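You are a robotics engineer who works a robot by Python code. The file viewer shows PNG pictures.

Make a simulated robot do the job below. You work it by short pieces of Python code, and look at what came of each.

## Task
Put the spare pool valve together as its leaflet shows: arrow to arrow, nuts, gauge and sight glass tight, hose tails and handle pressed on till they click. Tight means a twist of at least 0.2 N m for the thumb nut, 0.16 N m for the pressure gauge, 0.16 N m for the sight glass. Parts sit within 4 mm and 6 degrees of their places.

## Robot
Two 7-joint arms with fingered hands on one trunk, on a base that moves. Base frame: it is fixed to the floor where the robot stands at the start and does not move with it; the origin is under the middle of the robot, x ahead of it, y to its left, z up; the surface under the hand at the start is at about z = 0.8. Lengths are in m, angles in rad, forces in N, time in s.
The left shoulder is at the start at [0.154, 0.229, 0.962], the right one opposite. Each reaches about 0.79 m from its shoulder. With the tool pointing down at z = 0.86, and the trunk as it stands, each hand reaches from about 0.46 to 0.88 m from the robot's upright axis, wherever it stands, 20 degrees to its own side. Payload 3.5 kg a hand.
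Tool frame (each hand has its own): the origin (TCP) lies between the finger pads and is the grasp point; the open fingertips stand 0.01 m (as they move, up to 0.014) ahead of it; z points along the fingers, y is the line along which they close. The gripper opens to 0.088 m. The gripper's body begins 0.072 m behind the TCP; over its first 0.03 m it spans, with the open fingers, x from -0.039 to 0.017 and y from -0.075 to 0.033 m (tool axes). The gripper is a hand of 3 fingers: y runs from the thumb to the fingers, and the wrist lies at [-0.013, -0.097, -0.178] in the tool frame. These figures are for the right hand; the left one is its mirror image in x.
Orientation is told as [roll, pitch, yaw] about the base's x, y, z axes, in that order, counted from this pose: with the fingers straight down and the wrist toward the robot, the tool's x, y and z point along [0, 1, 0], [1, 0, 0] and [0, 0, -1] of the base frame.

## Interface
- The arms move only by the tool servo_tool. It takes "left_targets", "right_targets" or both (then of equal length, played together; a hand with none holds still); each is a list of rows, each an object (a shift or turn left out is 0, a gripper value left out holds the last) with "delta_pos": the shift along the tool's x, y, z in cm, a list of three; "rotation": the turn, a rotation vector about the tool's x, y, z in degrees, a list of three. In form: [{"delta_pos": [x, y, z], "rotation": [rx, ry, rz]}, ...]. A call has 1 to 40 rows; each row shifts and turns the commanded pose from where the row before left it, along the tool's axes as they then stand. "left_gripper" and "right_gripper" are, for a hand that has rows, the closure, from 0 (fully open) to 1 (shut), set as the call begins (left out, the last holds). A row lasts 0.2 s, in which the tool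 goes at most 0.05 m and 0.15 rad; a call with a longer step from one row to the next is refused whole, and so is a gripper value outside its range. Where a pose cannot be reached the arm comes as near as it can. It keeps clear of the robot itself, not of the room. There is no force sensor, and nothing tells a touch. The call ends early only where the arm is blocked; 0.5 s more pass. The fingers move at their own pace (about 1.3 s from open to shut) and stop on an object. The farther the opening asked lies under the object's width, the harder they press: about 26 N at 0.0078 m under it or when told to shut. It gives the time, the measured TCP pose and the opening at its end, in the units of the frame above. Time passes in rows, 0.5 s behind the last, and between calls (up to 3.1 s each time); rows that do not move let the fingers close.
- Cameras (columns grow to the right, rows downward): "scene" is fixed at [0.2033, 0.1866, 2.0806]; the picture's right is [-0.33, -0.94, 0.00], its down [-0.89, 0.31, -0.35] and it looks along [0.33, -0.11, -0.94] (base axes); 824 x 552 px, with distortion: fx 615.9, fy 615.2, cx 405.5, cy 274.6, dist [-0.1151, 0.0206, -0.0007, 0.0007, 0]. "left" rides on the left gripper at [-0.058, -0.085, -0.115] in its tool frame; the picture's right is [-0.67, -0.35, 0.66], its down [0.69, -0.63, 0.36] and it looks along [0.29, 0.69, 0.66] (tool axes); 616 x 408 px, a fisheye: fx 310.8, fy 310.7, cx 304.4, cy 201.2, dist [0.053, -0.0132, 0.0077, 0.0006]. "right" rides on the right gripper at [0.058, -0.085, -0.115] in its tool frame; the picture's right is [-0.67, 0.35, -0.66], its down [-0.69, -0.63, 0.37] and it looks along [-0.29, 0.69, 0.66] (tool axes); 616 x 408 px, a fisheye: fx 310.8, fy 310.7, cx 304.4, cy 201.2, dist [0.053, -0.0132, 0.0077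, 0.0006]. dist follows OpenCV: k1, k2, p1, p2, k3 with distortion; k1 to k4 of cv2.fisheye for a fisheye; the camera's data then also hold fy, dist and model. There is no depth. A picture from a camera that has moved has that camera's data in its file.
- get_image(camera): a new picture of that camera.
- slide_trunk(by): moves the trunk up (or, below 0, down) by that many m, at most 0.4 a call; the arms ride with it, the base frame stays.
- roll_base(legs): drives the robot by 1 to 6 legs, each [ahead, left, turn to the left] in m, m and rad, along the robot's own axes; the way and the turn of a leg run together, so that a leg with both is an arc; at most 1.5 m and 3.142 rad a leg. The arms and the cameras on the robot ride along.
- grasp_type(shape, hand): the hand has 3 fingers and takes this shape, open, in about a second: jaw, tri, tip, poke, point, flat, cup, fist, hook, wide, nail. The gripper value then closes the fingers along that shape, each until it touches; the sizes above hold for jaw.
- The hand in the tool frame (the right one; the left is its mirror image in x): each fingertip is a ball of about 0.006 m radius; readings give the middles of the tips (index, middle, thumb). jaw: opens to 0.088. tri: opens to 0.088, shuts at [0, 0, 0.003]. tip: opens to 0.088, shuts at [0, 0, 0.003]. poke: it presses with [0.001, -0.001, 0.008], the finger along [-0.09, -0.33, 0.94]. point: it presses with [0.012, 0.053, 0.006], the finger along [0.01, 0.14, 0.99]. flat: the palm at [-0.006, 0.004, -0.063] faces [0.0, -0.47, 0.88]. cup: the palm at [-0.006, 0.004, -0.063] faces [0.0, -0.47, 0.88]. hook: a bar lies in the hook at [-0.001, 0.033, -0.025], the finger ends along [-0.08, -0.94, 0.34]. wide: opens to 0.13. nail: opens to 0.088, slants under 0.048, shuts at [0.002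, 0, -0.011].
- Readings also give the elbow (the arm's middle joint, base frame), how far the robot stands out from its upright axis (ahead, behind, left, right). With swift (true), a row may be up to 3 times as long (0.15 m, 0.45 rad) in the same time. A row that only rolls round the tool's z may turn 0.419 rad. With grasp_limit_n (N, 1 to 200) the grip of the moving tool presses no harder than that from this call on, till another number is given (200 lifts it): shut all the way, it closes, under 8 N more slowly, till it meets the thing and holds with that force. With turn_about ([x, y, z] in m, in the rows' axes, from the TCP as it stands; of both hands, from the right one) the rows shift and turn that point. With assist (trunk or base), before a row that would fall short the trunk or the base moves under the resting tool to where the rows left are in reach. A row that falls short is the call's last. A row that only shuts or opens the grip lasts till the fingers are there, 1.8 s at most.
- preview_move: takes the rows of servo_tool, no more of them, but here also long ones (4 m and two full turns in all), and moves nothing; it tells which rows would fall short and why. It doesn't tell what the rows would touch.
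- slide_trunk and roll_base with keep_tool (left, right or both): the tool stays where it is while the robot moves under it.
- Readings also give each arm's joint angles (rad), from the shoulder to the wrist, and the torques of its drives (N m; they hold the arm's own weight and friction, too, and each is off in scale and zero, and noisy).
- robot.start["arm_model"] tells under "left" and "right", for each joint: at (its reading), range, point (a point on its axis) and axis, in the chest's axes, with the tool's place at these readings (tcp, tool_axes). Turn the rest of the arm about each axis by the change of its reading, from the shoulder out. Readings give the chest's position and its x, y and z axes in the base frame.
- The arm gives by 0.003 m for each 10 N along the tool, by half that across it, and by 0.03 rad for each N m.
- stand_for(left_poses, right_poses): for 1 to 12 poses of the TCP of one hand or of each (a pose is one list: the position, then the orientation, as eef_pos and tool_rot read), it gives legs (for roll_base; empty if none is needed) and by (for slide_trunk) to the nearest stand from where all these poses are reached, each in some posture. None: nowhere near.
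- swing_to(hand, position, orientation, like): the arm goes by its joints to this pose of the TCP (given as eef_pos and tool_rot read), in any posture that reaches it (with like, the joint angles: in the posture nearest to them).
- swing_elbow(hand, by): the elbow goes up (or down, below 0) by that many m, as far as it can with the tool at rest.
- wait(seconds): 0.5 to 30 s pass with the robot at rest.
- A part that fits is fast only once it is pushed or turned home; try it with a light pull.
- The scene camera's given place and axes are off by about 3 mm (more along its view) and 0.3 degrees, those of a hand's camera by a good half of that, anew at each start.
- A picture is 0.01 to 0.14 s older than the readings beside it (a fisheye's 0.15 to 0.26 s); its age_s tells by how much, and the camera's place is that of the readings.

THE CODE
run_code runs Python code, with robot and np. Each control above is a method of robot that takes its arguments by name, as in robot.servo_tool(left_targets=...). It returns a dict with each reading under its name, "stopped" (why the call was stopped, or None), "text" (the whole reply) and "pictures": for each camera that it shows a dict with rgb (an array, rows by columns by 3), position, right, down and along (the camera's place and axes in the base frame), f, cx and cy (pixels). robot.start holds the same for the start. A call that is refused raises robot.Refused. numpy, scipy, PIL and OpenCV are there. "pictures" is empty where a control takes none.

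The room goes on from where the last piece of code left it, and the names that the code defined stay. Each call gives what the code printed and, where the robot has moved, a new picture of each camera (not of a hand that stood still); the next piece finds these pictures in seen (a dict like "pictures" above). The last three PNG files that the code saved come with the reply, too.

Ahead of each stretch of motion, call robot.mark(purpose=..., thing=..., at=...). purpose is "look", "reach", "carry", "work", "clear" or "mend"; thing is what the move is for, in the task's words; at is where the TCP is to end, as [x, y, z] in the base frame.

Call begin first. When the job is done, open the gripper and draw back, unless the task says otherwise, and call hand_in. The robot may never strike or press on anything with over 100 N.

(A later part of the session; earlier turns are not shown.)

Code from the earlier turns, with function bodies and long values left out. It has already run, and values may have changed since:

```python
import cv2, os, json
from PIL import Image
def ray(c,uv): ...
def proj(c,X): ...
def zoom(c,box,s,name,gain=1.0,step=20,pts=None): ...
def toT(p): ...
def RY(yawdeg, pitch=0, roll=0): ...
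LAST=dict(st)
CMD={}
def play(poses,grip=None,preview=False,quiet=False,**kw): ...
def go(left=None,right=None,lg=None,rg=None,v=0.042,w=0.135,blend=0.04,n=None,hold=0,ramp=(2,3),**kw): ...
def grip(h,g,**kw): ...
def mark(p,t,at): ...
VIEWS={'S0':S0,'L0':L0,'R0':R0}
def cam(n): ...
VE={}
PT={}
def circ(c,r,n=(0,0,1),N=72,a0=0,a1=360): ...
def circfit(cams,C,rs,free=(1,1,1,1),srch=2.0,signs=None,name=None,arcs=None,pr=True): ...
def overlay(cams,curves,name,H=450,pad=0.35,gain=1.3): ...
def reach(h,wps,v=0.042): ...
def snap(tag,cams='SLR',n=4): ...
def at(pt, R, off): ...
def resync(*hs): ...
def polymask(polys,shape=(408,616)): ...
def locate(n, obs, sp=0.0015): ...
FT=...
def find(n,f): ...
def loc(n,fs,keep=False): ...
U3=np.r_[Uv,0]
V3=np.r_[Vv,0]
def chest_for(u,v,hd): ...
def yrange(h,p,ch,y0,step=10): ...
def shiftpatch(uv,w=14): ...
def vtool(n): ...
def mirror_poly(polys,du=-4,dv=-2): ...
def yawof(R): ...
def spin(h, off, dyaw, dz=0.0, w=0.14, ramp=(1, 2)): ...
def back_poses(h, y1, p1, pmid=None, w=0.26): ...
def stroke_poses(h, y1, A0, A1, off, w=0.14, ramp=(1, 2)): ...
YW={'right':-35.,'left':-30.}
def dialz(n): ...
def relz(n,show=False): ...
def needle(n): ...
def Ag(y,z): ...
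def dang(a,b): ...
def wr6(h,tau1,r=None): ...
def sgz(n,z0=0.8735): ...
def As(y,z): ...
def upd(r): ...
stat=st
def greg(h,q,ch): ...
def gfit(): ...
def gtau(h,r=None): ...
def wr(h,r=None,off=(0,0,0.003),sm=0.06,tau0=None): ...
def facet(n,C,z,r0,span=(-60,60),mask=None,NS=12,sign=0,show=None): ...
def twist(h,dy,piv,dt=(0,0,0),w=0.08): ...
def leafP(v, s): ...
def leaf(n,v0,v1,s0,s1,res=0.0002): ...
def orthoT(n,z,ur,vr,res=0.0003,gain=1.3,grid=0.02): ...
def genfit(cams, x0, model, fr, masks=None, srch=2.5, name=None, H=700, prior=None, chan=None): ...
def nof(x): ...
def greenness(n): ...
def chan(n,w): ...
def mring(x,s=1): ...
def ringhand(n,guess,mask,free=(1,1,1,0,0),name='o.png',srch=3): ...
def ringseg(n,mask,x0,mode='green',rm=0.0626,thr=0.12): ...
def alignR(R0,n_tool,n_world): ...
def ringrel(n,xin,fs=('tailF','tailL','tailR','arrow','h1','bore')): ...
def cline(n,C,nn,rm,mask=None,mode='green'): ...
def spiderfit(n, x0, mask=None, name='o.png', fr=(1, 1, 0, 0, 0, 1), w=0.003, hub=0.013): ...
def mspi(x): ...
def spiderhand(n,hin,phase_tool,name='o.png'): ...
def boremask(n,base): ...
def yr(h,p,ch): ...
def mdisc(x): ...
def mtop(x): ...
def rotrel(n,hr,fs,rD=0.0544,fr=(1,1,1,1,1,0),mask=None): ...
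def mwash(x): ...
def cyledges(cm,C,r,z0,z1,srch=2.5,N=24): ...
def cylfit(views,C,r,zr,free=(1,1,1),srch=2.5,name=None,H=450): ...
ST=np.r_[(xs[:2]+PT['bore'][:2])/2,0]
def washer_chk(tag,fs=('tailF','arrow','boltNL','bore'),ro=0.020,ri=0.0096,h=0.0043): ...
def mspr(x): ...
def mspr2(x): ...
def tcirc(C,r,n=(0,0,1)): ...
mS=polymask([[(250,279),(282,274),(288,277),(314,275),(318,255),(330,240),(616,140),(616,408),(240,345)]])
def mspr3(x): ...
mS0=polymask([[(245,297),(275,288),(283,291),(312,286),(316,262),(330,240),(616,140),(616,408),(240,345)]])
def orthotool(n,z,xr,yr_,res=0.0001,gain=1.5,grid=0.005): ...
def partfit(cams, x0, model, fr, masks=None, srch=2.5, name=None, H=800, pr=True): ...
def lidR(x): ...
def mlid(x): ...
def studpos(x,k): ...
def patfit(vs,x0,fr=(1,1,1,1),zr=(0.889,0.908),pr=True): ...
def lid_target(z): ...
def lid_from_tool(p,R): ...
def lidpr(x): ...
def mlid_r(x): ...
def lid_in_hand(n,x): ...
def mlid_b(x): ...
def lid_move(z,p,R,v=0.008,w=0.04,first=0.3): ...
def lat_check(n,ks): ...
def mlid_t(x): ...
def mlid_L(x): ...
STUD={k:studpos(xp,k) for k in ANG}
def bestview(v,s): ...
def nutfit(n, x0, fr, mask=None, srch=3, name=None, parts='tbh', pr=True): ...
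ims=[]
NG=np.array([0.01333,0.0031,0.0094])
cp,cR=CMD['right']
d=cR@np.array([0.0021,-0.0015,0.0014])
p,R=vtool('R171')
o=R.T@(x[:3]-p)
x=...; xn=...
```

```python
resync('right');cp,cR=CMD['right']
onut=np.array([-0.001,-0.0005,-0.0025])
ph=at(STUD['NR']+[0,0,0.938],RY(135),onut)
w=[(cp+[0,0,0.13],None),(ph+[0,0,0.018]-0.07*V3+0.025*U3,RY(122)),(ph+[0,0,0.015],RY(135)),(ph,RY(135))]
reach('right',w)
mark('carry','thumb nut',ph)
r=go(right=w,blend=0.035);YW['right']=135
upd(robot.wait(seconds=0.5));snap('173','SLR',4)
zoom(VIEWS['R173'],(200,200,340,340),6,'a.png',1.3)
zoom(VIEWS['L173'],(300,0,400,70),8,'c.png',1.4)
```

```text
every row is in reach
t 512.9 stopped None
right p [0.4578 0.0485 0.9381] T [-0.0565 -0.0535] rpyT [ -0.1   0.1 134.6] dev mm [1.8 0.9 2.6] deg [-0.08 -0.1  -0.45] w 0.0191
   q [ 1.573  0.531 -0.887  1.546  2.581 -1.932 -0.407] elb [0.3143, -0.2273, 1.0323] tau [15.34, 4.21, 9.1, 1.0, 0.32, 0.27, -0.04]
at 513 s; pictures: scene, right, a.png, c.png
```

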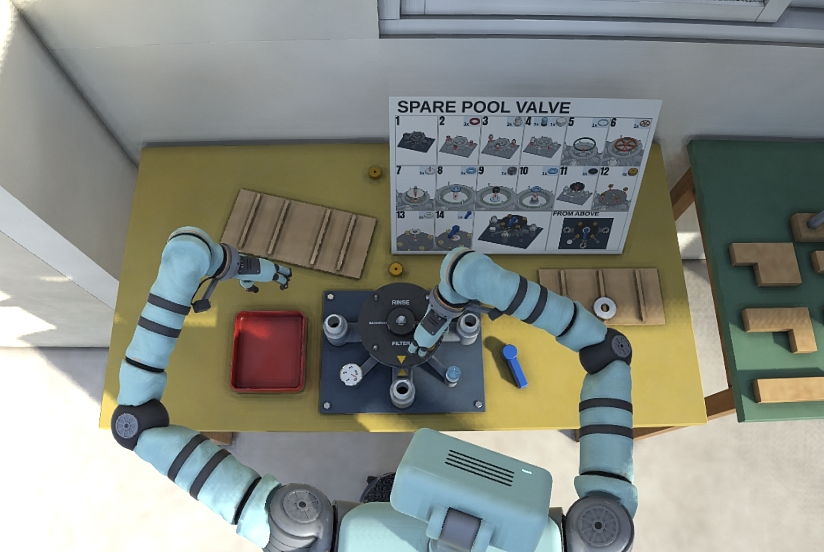

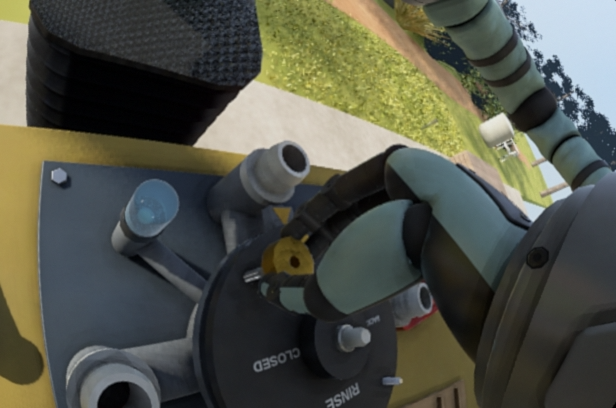

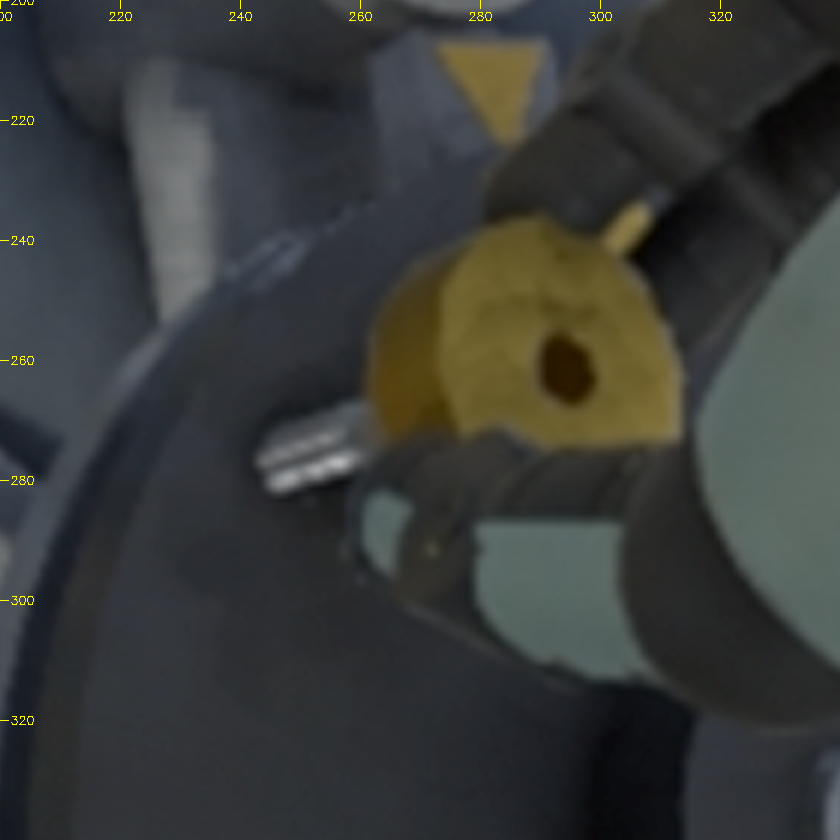

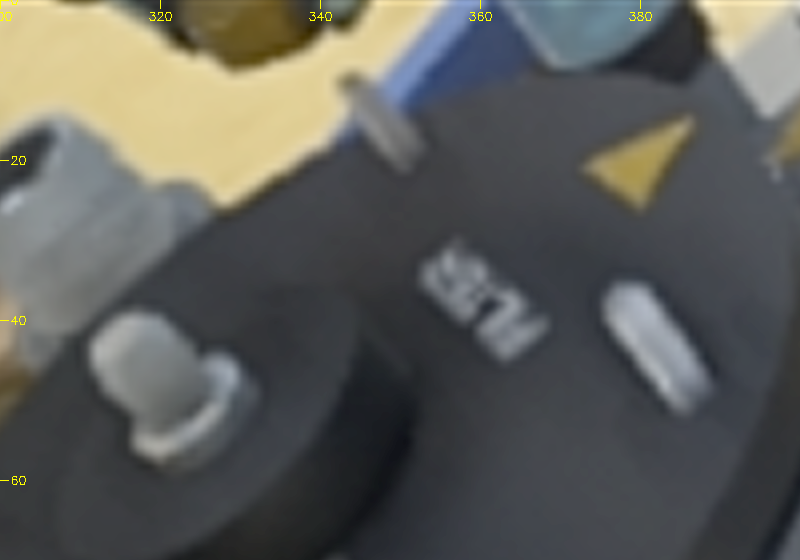

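```python
PT['boltNR']=PT['boltNL']+PT['boltFR']-PT['boltFL'];print(toT(PT['boltNR']))
for n in('R157','R137'):x=circfit([cam(n)],np.r_[ST[:2],0.931],[0.0048],free=(0,0,1,1),srch=2.5,signs=[-1])
p,R=loc('R173',['tailF','tailR','arrow','boltNR','tailL'])
x=circfit([cam('R173')],np.r_[ST[:2],x[2]],[x[3]],free=(1,1,0,0),srch=2.5,signs=[-1])
mN=polymask([[(255,275),(278,270),(285,269),(291,273),(313,272),(316,262),(324,248),(338,232),(616,140),(616,408),(240,345)]])
def nut_in_hand(n,mask,name=None,fixz=True):
    p,R=vtool(n);x=np.r_[p+R@onut,0,0,NG,0];nw=R@np.array([0,0,-1.]);x[3:5]=nw[:2]/nw[2]*0.05
    x=nutfit(n,x,[1,1,0,0,0,0,0,0,1],mask,3,pr=False);x=nutfit(n,x,[1,1,0 if fixz else 1,1,1,0,0,0,1],mask,2,name);return x
xn=nut_in_hand('R173',mN,'a.png');x=nut_in_hand('R173',mN,None,False)
def stud_in_tool(n,k,z0=0.9005,z1=0.910):
    p,R=vtool(n);cm=cam(n);cp_=np.array(cm['position']);S_=STUD[k];d=S_[:2]-cp_[:2];D=np.linalg.norm(d);d/=D;l=np.array([-d[1],d[0]]);o=[]
    for e,sg in cyledges(cm,S_,0.003,z0,z1,2.5):
        if len(e):d2=ray(cm,e)[:,:2];d2/=np.linalg.norm(d2,axis=1,keepdims=True);o.append(np.median(d2@l)*D)
    S2=S_+np.r_[l*np.mean(o),0];t=(R.T@(S_+[0,0,0.916]-p));print('stud edges',(np.array(o)*1e3).round(2),'stud top in tool (map)',t,'seen',R.T@(S2+[0,0,0.916]-p));return S2
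S2=stud_in_tool('R173','NR')
overlay([cam('R173')],[circ(STUD['NR']+[0,0,z],0.003,N=24) for z in(0.8985,0.916)],'b.png',600,0.4,1.8)
```

```text
[-0.1559 -0.1573  0.8126]
c [0.5227 0.0803 0.9325] T [-0.0052 -0.0026] r [4.7] med 0.4 62
c [0.5227 0.0803 0.9317] T [-0.0052 -0.0026] r [4.5] med 0.47 62
R173 corr [ 1.5 -0.7  1.3] [ 0.02 -0.01  0.01] {'tailF': 0.4, 'tailR': 0.1, 'arrow': 0.1, 'boltNR': 0.1, 'tailL': 0.3}
  tool [0.457  0.0509 0.9365] [-0.0581 -0.0515]
c [0.5237 0.0812 0.9317] T [-0.0046 -0.0013] r [4.5] med 0.23 69
nut top T [-0.0566 -0.0508  0.939 ] tool [-0.0016 -0.0006 -0.0025] n tool [-0.013  0.021 -1.   ] [13.33  3.1   9.4 ] phase 22.0 (from tool y -3.8) contrast 43 med 0.24 162
nut top T [-0.0562 -0.0526  0.941 ] tool [-0.0006 -0.0022 -0.0045] n tool [-0.027  0.035 -0.999] [13.33  3.1   9.4 ] phase 23.5 (from tool y -2.3) contrast 59 med 0.22 163
stud edges [ 2.88 -2.94] stud top in tool (map) [ 0.0013 -0.0029  0.0205] seen [ 0.0013 -0.0029  0.0205]
at 513 s; pictures: a.png, b.png
```

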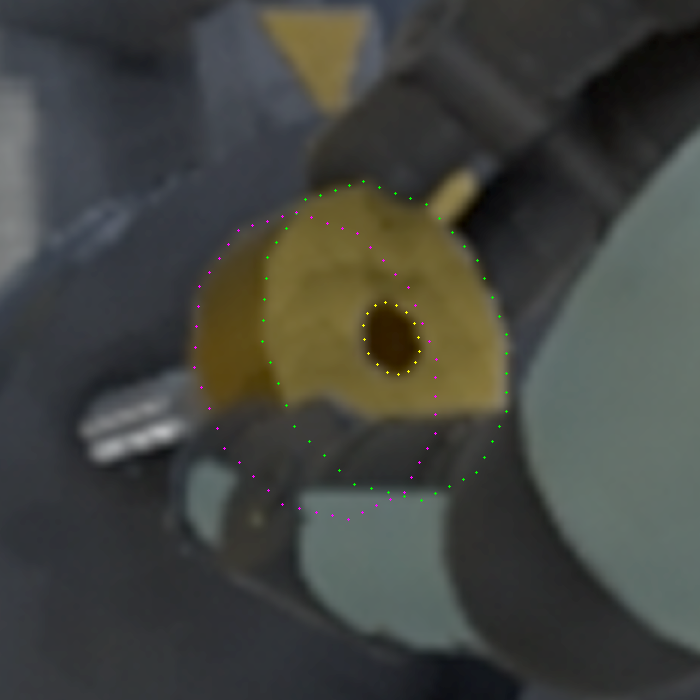

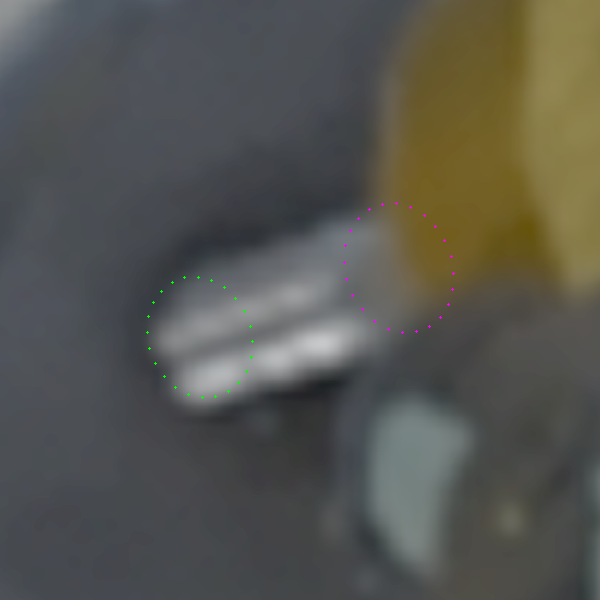

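```python
onut=np.array([-0.0014,-0.0009,-0.0028])
resync('right');cp,cR=CMD['right'];d=cR@np.array([0.0026,-0.0018,0.006])
mark('carry','thumb nut',cp+d)
r=go(right=[(cp+d,RY(135))],v=0.004)
upd(robot.wait(seconds=0.5));snap('174','SLR',4)
p,R=loc('R174',['tailF','tailR','arrow','boltNR','tailL']);loc('L174',['tailL','arrow','boltNL','boltFL'])
xn=nut_in_hand('R174',mN);S2=stud_in_tool('R174','NR',0.900,0.906)
def side_overlay(n,k,xn,name):
    C=xn[:3];overlay([cam(n)],[circ(STUD[k]+[0,0,z],0.003,N=16) for z in(0.8985,0.916)]+[circ(C-[0,0,z],0.0135,N=36) for z in(0,0.0094)],name,700,0.4,1.5)
side_overlay('L174','NR',xn,'b.png')
zoom(VIEWS['R174'],(200,200,340,340),5,'a.png',1.3)
```

```text
t 514.3 stopped None
right p [0.4571 0.0437 0.9309] T [-0.0557 -0.0582] rpyT [ -0.1   0.1 135. ] dev mm [ 1.2 -2.2 -0.2] deg [-0.03 -0.08  0.01] w 0.0191
   q [ 1.557  0.536 -0.888  1.55   2.581 -1.939 -0.421] elb [0.3097, -0.2299, 1.026] tau [15.85, 4.27, 8.98, 0.78, 0.28, 0.31, -0.01]
R174 corr [ 1.  -1.2  1.3] [-0.02 -0.04  0.08] {'tailF': 0.7, 'tailR': 0.2, 'arrow': 1.6, 'boltNR': 0.2, 'tailL': 0.4}
  tool [0.4563 0.0465 0.9307] [-0.0573 -0.0559]
L174 corr [-0.7 -0.8  0.5] [ 0.02 -0.02  0.09] {'tailL': 0.5, 'arrow': 0.1, 'boltNL': 0.7, 'boltFL': 0.3}
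  tool [0.657  0.3027 0.9658] [0.0506 0.2512]
nut top T [-0.0558 -0.0555  0.9335] tool [-0.0014 -0.0009 -0.0028] n tool [-0.018  0.011 -1.   ] [13.33  3.1   9.4 ] phase 21.5 (from tool y -4.7) contrast 63 med 0.2 159
stud edges [ 2.77 -2.83] stud top in tool (map) [-0.0013  0.0007  0.0147] seen [-0.0013  0.0007  0.0147]
at 515 s; pictures: scene, right, b.png, a.png
```

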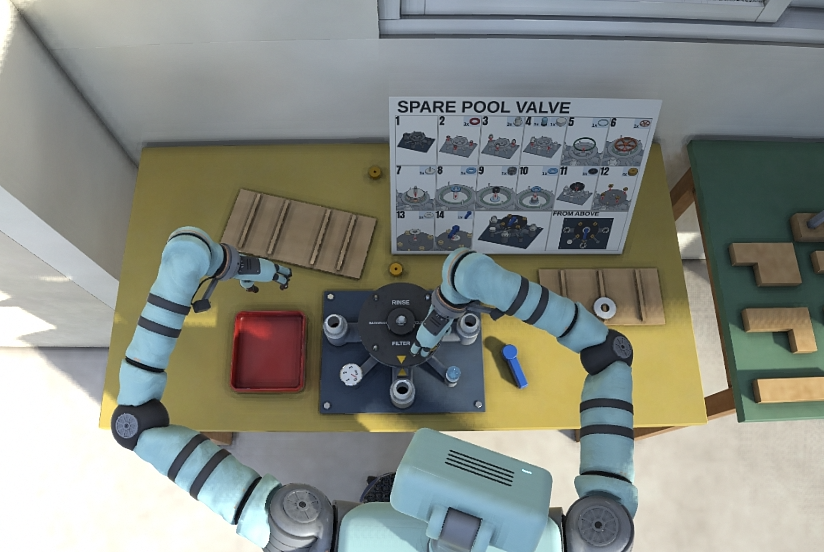

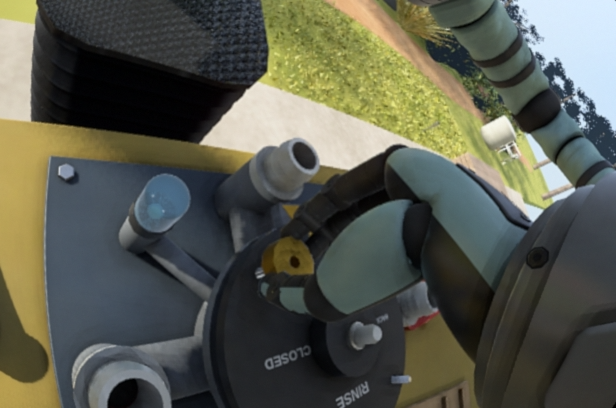

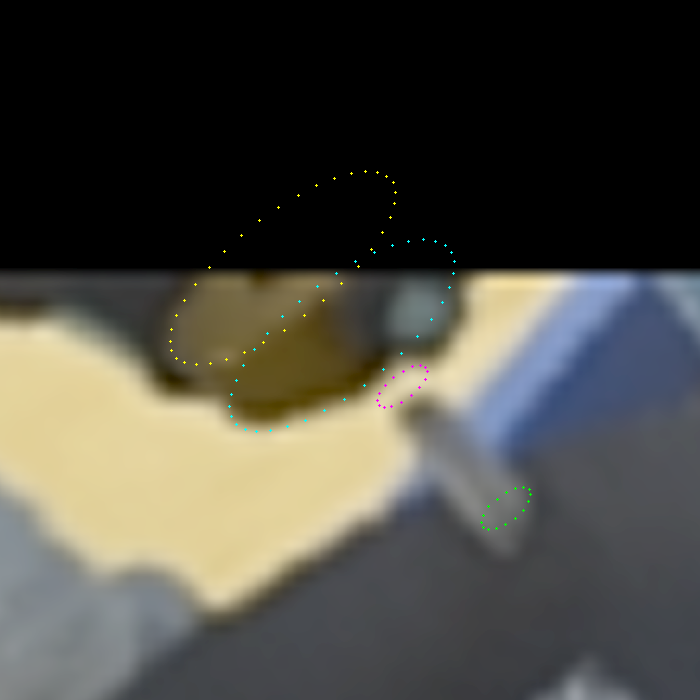

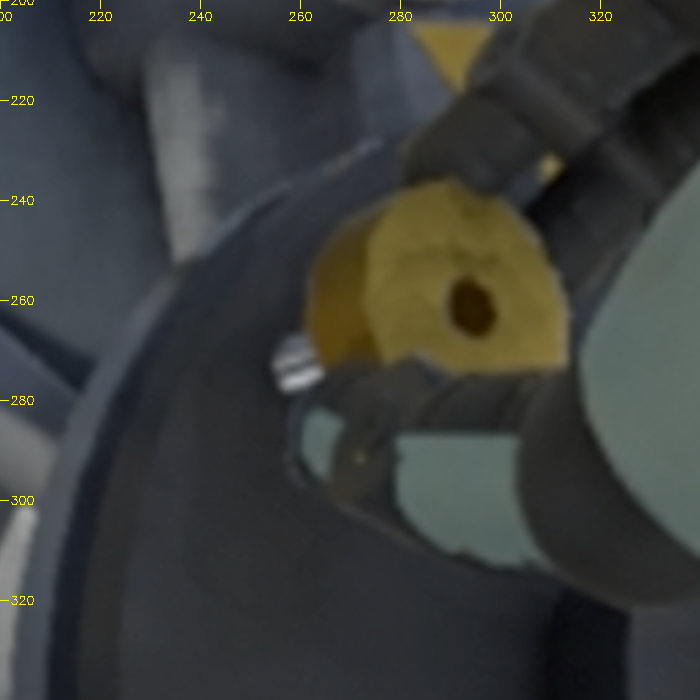

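```python
def feel_on(h,dxy,z0,z1,rad=0.0011,n=8,**kw):
    resync(h);cp,cR=CMD[h];c0=cp+cR@np.r_[dxy,0];c0[2]=cp[2];P=[c0-[0,0,z0*0.5],c0-[0,0,z0]]
    for i in range(1,n+1):
        a=2*np.pi*i/6;r_=rad*min(1,i/1.5,(n-i)/1.5);P.append(c0+[r_*np.cos(a),r_*np.sin(a),-(z0+(z1-z0)*i/n)])
    mark('carry','thumb nut',P[-1]);return play({h:[(p_,cR) for p_ in P]},**kw)
w0=wr('right')
r=feel_on('right',(0,0.0016),0.004,0.0095)
upd(robot.wait(seconds=0.5));snap('175','SLR',4);wr('right')
p,R=loc('R175',['tailF','tailR','boltNR','tailL'])
xn=nut_in_hand('R175',mN);print('stud in tool',R.T@(STUD['NR']+[0,0,0.914]-p))
VE['L175']=VE['L174'];side_overlay('L175','NR',xn,'b.png')
zoom(VIEWS['R175'],(200,200,340,340),5,'a.png',1.3)
```

```text
F [0.3 0.  0.8] Ftool [-0.3 -0.1 -0.8] M [ 0.    0.01 -0.01] sdMz 0.05 chi2 [0.3]
t 517.3 stopped None
right p [0.4549 0.0466 0.9219] T [-0.0587 -0.0562] rpyT [ -0.1   0.1 135. ] dev mm [-1.5  1.   0.6] deg [0.07 0.02 0.01] w 0.0192
   q [ 1.538  0.529 -0.894  1.557  2.557 -1.927 -0.429] elb [0.3066, -0.2278, 1.0256] tau [15.25, 5.02, 9.01, 0.66, 0.1, -0.07, -0.04]
  F [ 0.2 -2.8  1.2] Ftool [ 1.  -2.6 -1.2] M [0.01 0.   0.01] sdMz 0.05 chi2 [0.2]
Traceback (most recent call last):
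  File "code27", line 30, in loc
    for it in range(2 if False else 1):o={f:find(n,f) for f in fs};r=locate(n,o)
                                            ~~~~^^^^^
  File "code27", line 27, in find
    if k[0]=='circ':return proj(cm,circfit([cm],PT[f],k[1],free=(1,1,0,0),srch=max(2,min(5,0.002/px)),signs=k[2],pr=False)[:3])
                                   ~~~~~~~^^^^^^^^^^^^^^^^^^^^^^^^^^^^^^^^^^^^^^^^^^^^^^^^^^^^^^^^^^^^^^^^^^^^^^^^^^^^^^^^
  File "code11", line 68, in circfit
    s=least_squares(res,x[fr],x_scale=1e-3,loss='cauchy',f_scale=0.3);x[fr]=s.x
  File "code11", line 67, in res
    return np.concatenate(o)
           ~~~~~~~~~~~~~~^^^
ValueError: need at least one array to concatenate
at 518 s; pictures: scene, right
```

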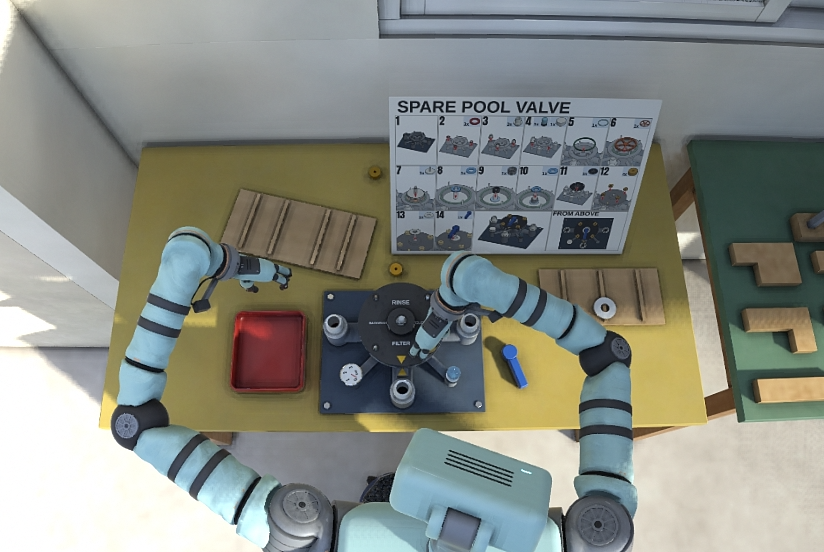

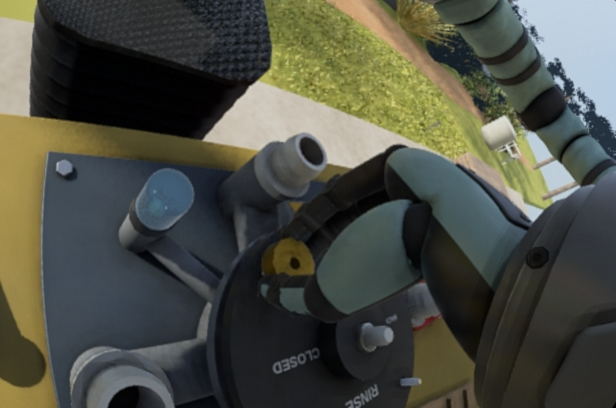

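```python
PT['stemtop']=np.r_[ST[:2],0.9325];FT['stemtop']=('circ',[0.0046],[-1])
def autoloc(n,fs,tol=2.0):
    cm=cam(n);o={}
    for f in fs:
        uv=proj(cm,PT[f])
        if not(4<uv[0]<612 and 4<uv[1]<404) or (PT[f]-cm['position'])@cm['along']<0:continue
        u_=uv[0] if n[0]=='R' else 605-uv[0]
        if cv2.pointPolygonTest(np.array([(250,285),(280,225),(310,185),(395,140),(460,160),(530,215),(616,160),(616,408),(470,408),(470,330),(420,280),(340,330),(280,322)],'f'),(float(u_),float(uv[1])),True)>-6:continue
        try:o[f]=find(n,f)
        except Exception:pass
    return locate(n,o)
FS=['tailF','tailR','tailL','boltNR','boltNL','boltFL','boltFR','arrow','stemtop']
p,R=autoloc('R175',FS)
xn=nut_in_hand('R175',mN);print('stud in tool',R.T@(STUD['NR']+[0,0,0.914]-p))
VE['L175']=VE['L174'];side_overlay('L175','NR',xn,'b.png')
zoom(VIEWS['R175'],(200,200,340,340),5,'a.png',1.3)
```

```text
R175 corr [ 0.4 -0.5  1.9] [-0.06 -0.05 -0.06] {'tailF': 0.3, 'boltNR': 0.4, 'boltFL': 3.9, 'stemtop': 0.3}
  tool [0.455  0.0487 0.9211] [-0.0593 -0.0542]
nut top T [-0.057  -0.054   0.9239] tool [-0.0017 -0.0015 -0.0028] n tool [-0.024 -0.023 -0.999] [13.33  3.1   9.4 ] phase 21.5 (from tool y -4.7) contrast 72 med 0.24 153
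stud in tool [-0.0014 -0.0019  0.0071]
at 518 s; pictures: b.png, a.png
```

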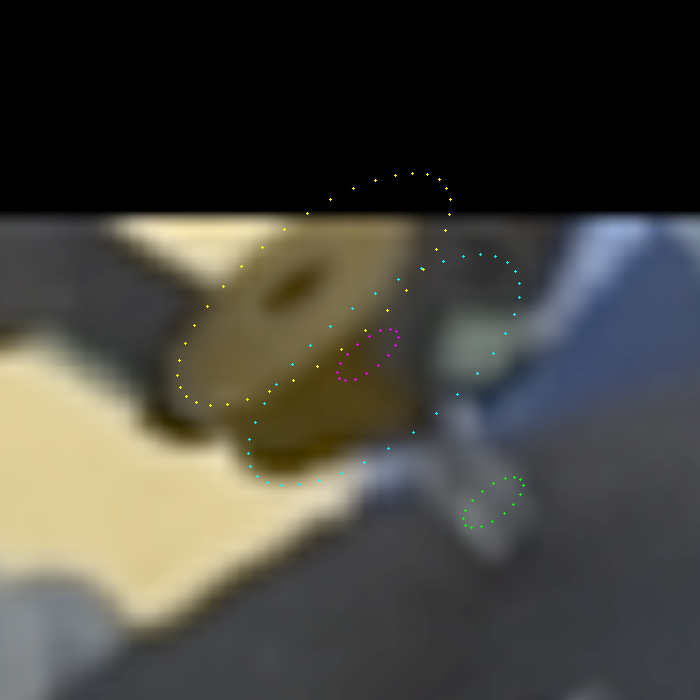

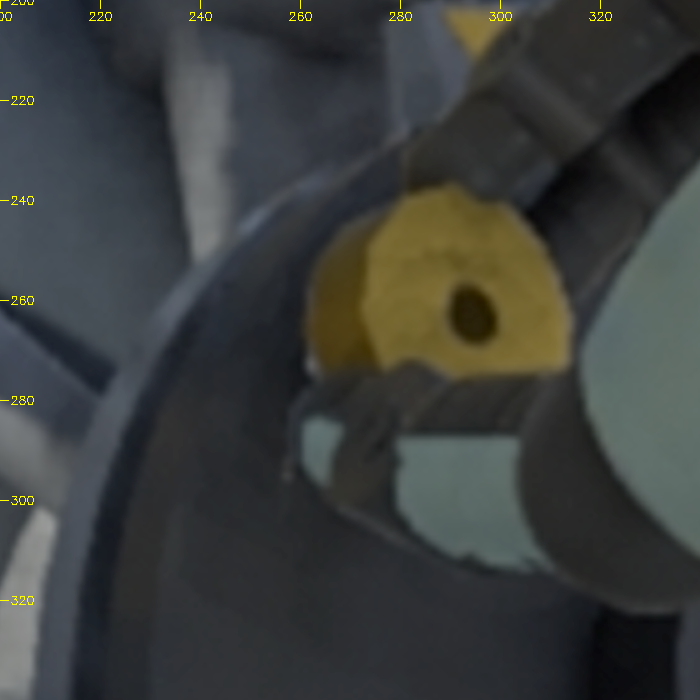

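```python
resync('right');cp,cR=CMD['right'];d=cR@np.array([0.0002,-0.0008,0.0045])
mark('work','thumb nut',cp+d)
r=go(right=[(cp+d,None)],v=0.002,ramp=(0,1),quiet=True)
upd(robot.wait(seconds=0.5));snap('176','SLR',4);wr('right')
FS=['tailF','tailR','tailL','boltNR','boltNL','boltFR','arrow','stemtop']
p,R=autoloc('R176',FS)
xn=nut_in_hand('R176',mN);print('stud in tool',R.T@(STUD['NR']+[0,0,0.914]-p))
VE['L176']=VE['L174'];side_overlay('L176','NR',xn,'b.png')
```

```text
F [-0.6 -3.7 -1.6] Ftool [ 2.2 -3.   1.6] M [ 0.    0.   -0.01] sdMz 0.05 chi2 [0.2]
R176 corr [ 0.5 -1.4  1.8] [ 0.07 -0.   -0.1 ] {'tailF': 0.3, 'boltNR': 0.3, 'stemtop': 0.2}
  tool [0.4548 0.0484 0.9181] [-0.0594 -0.0545]
nut top T [-0.0573 -0.0537  0.9209] tool [-0.0021 -0.0009 -0.0028] n tool [-0.001 -0.027 -1.   ] [13.33  3.1   9.4 ] phase 22.0 (from tool y -4.4) contrast 53 med 0.24 149
stud in tool [-0.0018 -0.0017  0.0041]
at 519 s; pictures: scene, right, b.png
```

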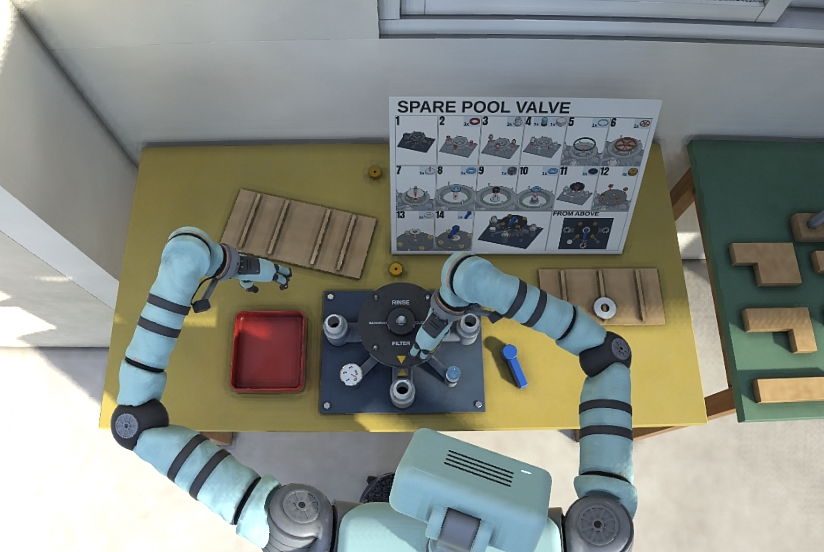

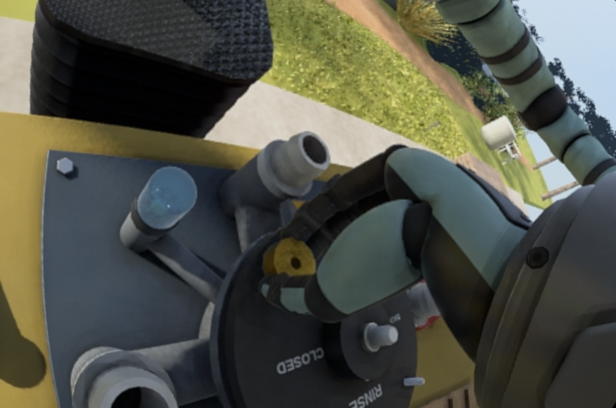

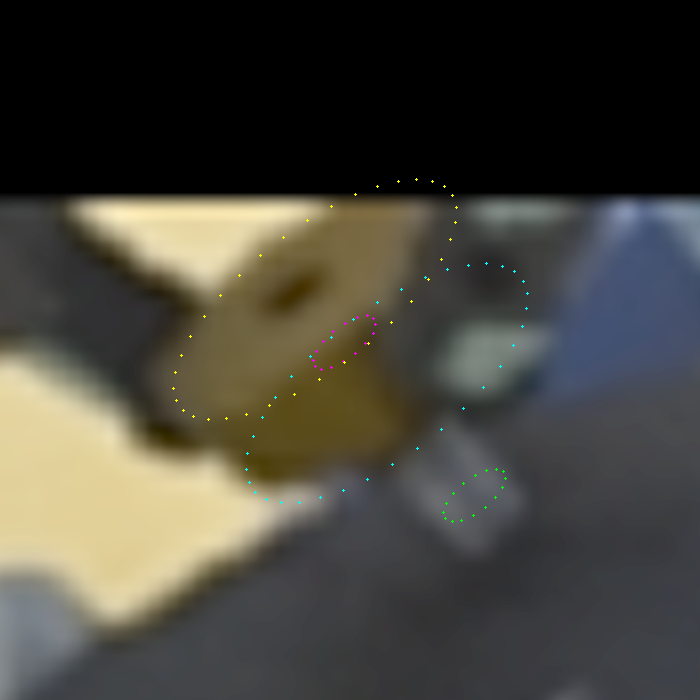

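```python
resync('right');cp,cR=CMD['right'];YW['right']=yawof(cR)
offn=np.array([-0.0017,-0.001,0.0])
A0=cp+cR@offn+cR@np.array([-0.0003,0.0004,0])
mark('work','thumb nut',A0)
r=play({'right':stroke_poses('right',-40,A0,A0-[0,0,0.002],offn)})
upd(robot.wait(seconds=0.5));snap('177','SLR',4);wr('right')
p,R=autoloc('R177',FS)
xn=nut_in_hand('R177',mN);print('stud in tool',R.T@(STUD['NR']+[0,0,0.914]-p))
VE['L177']=VE['L174'];side_overlay('L177','NR',xn,'b.png')
zoom(VIEWS['R177'],(200,200,340,340),5,'a.png',1.3)
```

```text
t 524.3 stopped None
right p [0.4598 0.0468 0.9147] T [-0.0541 -0.0544] rpyT [  0.1  -0.1 -40. ] dev mm [ 0.2  0.5 -2.1] deg [ 0.01 -0.13  0.03] w 0.0188
   q [ 2.445  0.394 -1.847  1.868  2.182 -1.714  3.023] elb [0.3007, -0.1034, 1.2543] tau [11.29, 7.56, 3.92, -1.07, 0.35, -1.07, -0.22]
  F [-3.3 -7.6 -0.4] Ftool [-6.7  4.8  0.4] M [-0.    0.    0.02] sdMz 0.06 chi2 [2.5]
R177 corr [0.5 1.  1.5] [-0.02 -0.21  0.09] {'boltNR': 0.3, 'boltFR': 16.4, 'arrow': 0.4, 'stemtop': 2.2}
  tool [0.4584 0.0444 0.9138] [-0.0546 -0.0572]
nut top T [-0.0569 -0.0555  0.9166] tool [-0.0001 -0.0028 -0.0028] n tool [-0.027  0.007 -1.   ] [13.33  3.1   9.4 ] phase 28.5 (from tool y -2.7) contrast 69 med 0.23 148
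stud in tool [ 0.0006 -0.0035 -0.0002]
at 525 s; pictures: scene, right, b.png, a.png
```

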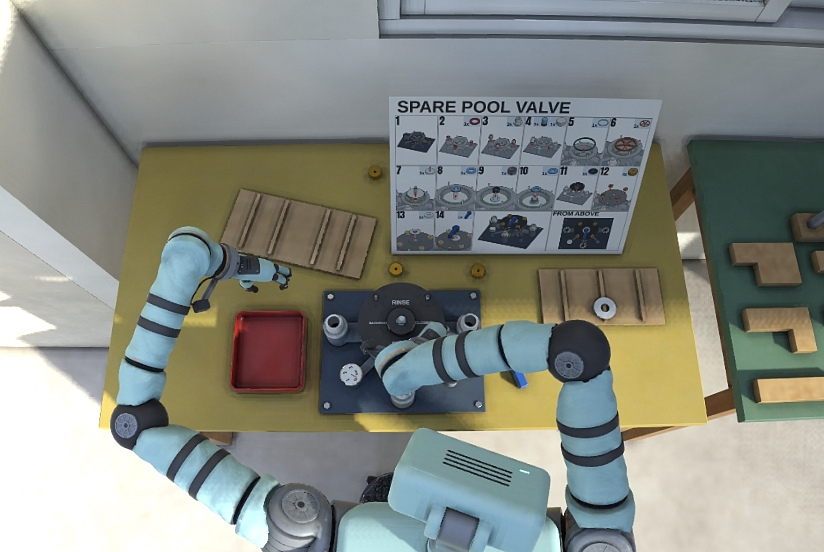

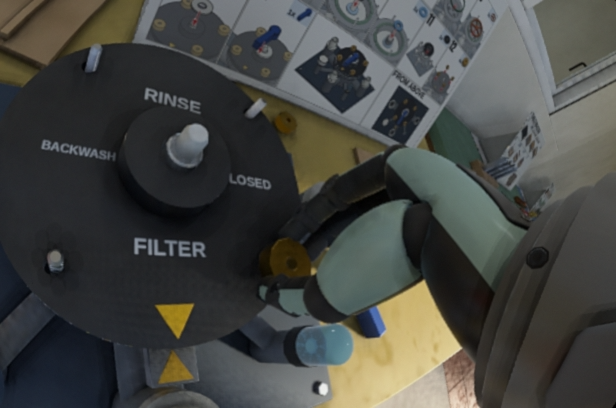

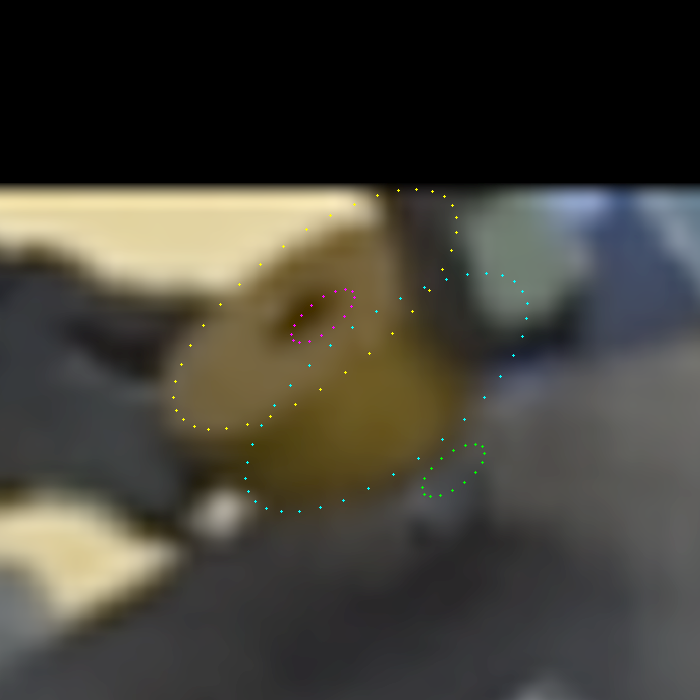

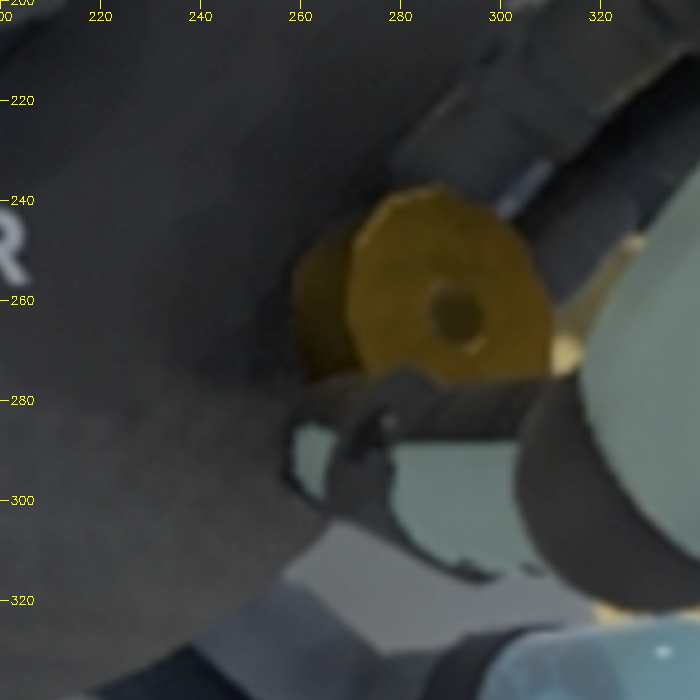

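```python
p177,R177=p,R
resync('right');cp,cR=CMD['right']
# wanted place of the tool at the stroke's start, by the cameras; the readings lie about (0.7,-1.8) mm off that there
bias_hi=0.0007*U3-0.0018*V3
ztop=0.9166
p1=at(STUD['NR']+[0,0,ztop],RY(140),[-0.0012,-0.001,-0.0025])+bias_hi
pm=(cp+0.003*V3+p1)/2
r=play({'right':back_poses('right',140,p1,pm)},{'right':0.56})
upd(robot.wait(seconds=0.5));snap('178','SLR',3)
p,R=autoloc('R178',FS)
mN0=polymask([[(248,290),(275,285),(285,287),(313,283),(316,262),(324,250),(338,234),(616,140),(616,408),(240,345)]])
x=nutfit('R178',np.r_[STUD['NR'][:2],ztop,0,0,NG,0],[1,1,0,0,0,0,0,0,1],mN0,4,pr=False);x=nutfit('R178',x,[1,1,1,0,0,0,0,0,1],mN0,2,'a.png')
x=nutfit('R178',np.r_[STUD['NR'][:2],ztop,0,0,NG,0],[0,0,1,0,0,0,0,0,1],mN0,3)
VE['L178']=VE['L174'];side_overlay('L178','NR',x,'b.png')
```

```text
t 528.4 stopped None
right p [0.4545 0.0434 0.9138] T [-0.058  -0.0593] rpyT [  0.1   0.2 140.3] dev mm [-1.1 -2.5 -0.3] deg [-0.26 -0.02  0.28] w 0.0384
   q [ 1.744  0.627 -1.234  1.527  2.704 -1.674 -0.768] elb [0.3085, -0.2409, 1.0857] tau [15.38, 4.0, 8.82, -0.25, 0.19, 0.26, 0.0]
R178 corr [ 0.1 -1.2  1.5] [ 0.13 -0.04 -0.09] {'tailF': 0.2, 'tailR': 0.2, 'boltNR': 0.1, 'stemtop': 0.8}
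  tool [0.4546 0.0462 0.9125] [-0.0589 -0.0567]
nut top T [-0.0567 -0.0543  0.9157] tool [-0.0032 -0.0002 -0.0032] n tool [ 0.001 -0.004 -1.   ] [13.33  3.1   9.4 ] phase 6.0 (from tool y 4.5) contrast 74 med 0.3 186
nut top T [-0.0569 -0.0545  0.9158] tool [-0.0029 -0.0001 -0.0033] n tool [ 0.001 -0.004 -1.   ] [13.33  3.1   9.4 ] phase 6.0 (from tool y 4.5) contrast 60 med 0.32 187
at 529 s; pictures: scene, right, a.png, b.png
```

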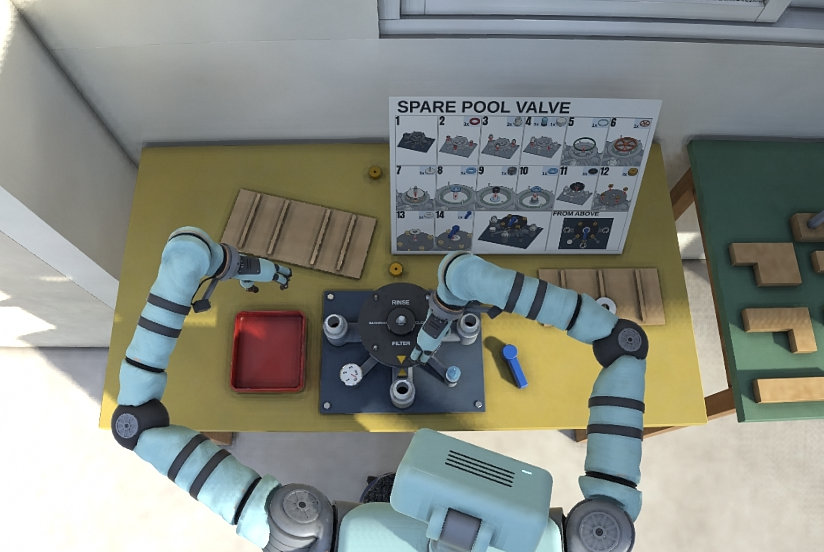

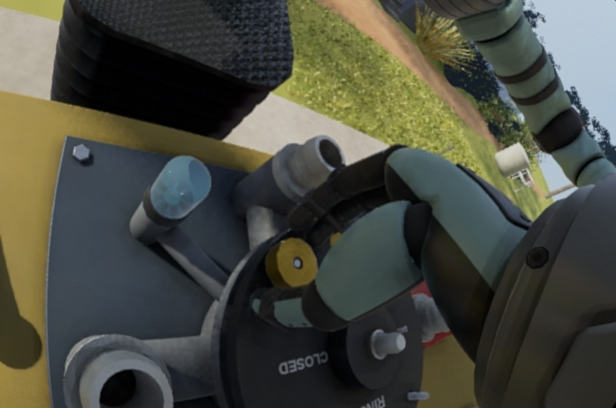

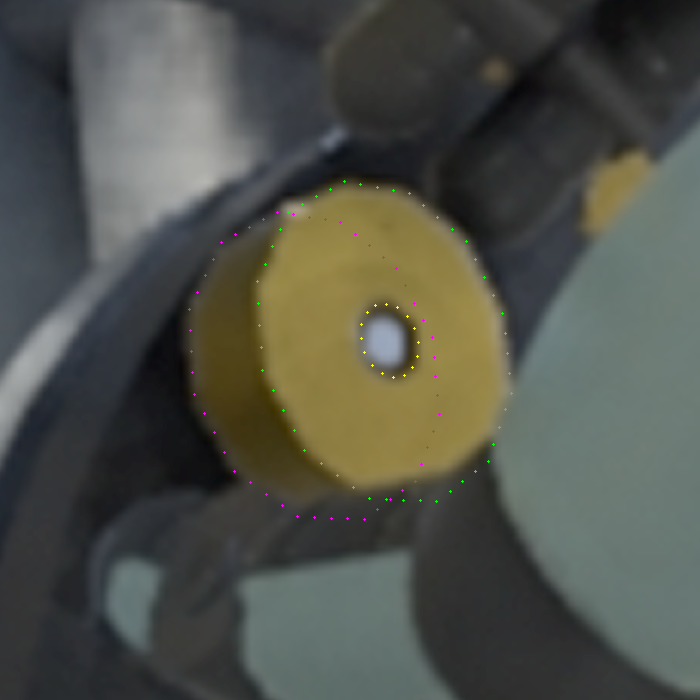

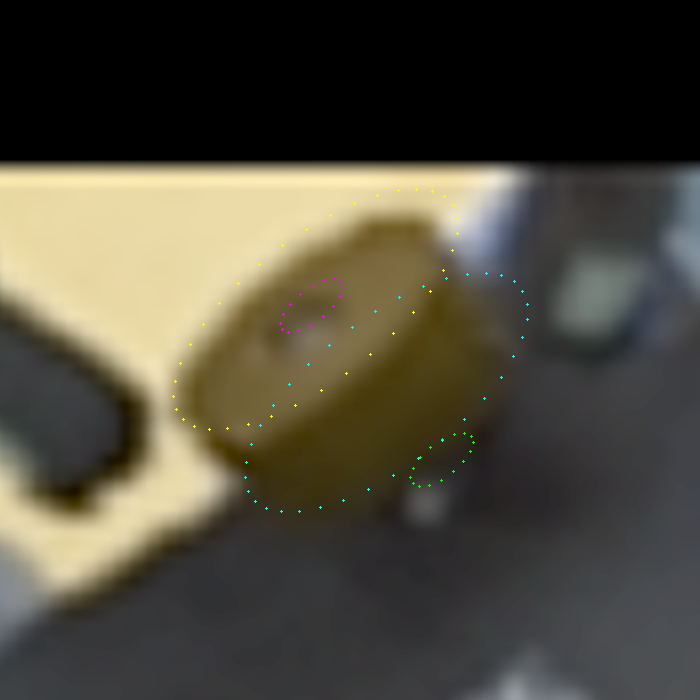

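```python
TAG=[178]
def nsnap(h,cams=None,n=3,wait=True):
    if wait:upd(robot.wait(seconds=0.5))
    TAG[0]+=1;snap(str(TAG[0]),cams or h[0].upper(),n);return h[0].upper()+str(TAG[0])
MK={'right':(mN0,mN)}
def stud_rise(n,x):
    # height of the stud's tip over the nut's top, from where its bright end is seen
    cm=cam(n);best=[];f=cm['rgb'].astype('f');f=f[...,2]
    for dz in np.arange(-0.003,0.0061,0.0002):
        C=x[:3]+[0,0,dz];P=np.vstack([circ(C,r_,N=16) for r_ in(0.0005,0.0012,0.0018)]);uv=proj(cm,P).astype('f');uv2=proj(cm,circ(C,0.003,N=24)).astype('f')
        best.append((cv2.remap(f,uv[None,:,0],uv[None,:,1],cv2.INTER_LINEAR).mean()-cv2.remap(f,uv2[None,:,0],uv2[None,:,1],cv2.INTER_LINEAR).mean(),dz))
    b=max(best);return b[1],b[0]
def nut_open(h,n,k,ztop,name=None):
    p,R=autoloc(n,FS);m0=MK[h][0]
    x=nutfit(n,np.r_[STUD[k][:2],ztop,0,0,NG,0],[1,1,0,0,0,0,0,0,1],m0,4,pr=False,parts='tb')
    x=nutfit(n,x,[1,1,0,0,0,0,0,0,1],m0,2,pr=False,parts='tb')
    cm=cam(n);d=x[:3]-cm['position'];t=((STUD[k][:2]-np.array(cm['position'])[:2])@d[:2])/(d[:2]@d[:2]);x[:3]=cm['position']+d*t
    x=nutfit(n,x,[1,1,0,0,0,0,0,0,1],m0,2,name,parts='tb');print('  stud tip over nut top %.1f mm (%.0f)'%(stud_rise(n,x)[0]*1e3,stud_rise(n,x)[1]));return p,R,x
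def nut_stroke(h,p,R,x,y1,offc,feed=0.0006,lim=10,tgt=None,**kw):
    resync(h);cp,cR=CMD[h];y0=yawof(cR);YW[h]=y0+360*round((YW[h]-y0)/360)
    tgt=np.array(tgt if tgt is not None else [-0.0014 if h=='right' else 0.0014,-0.001,-0.0025])
    d=cR@(R.T@(x[:3]-p)-tgt);A0=cp+d+cR@offc
    P_=[(cp+d,cR)]+stroke_poses(h,y1,A0,A0-[0,0,feed],offc,**kw)
    mark('work','thumb nut',P_[-1][0]);return play({h:P_},{h:1.0},quiet=True,grasp_limit_n=lim)
offc=np.array([-0.003,0.0002,0])
p,R,x=nut_open('right','R178','NR',ztop)
r=nut_stroke('right',p,R,x,-35,offc)
n=nsnap('right');wr('right');stat('right');xn=nut_in_hand(n,mN,'a.png')
```

```text
R178 corr [ 0.1 -1.2  1.5] [ 0.13 -0.04 -0.09] {'tailF': 0.2, 'tailR': 0.2, 'boltNR': 0.1, 'stemtop': 0.7}
  tool [0.4546 0.0462 0.9124] [-0.0589 -0.0567]
nut top T [-0.0566 -0.0545  0.9159] tool [-0.0031 -0.0004 -0.0035] n tool [ 0.001 -0.004 -1.   ] [13.33  3.1   9.4 ] phase 8.0 (from tool y 6.5) contrast 66 med 0.29 150
  stud tip over nut top -0.6 mm (104)
  F [-0.7 -4.2 -0.2] Ftool [-3.1  2.9  0.3] M [-0.01 -0.01 -0.01] sdMz 0.06 chi2 [2.7]
yaw -35 tau [12.24, 6.82, 4.56, -1.81, -0.2, -0.88, -0.09] dev [-0.  -1.3  2.1] tips [[5.3, 12.6], [-9.0, 15.4], [0.8, -17.2]]
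nut top T [-0.0575 -0.0527  0.9182] tool [-0.0007 -0.0036 -0.0028] n tool [-0.032  0.028 -0.999] [13.33  3.1   9.4 ] phase 8.5 (from tool y 2.1) contrast 29 med 0.27 85
at 535 s; pictures: scene, right, a.png
```

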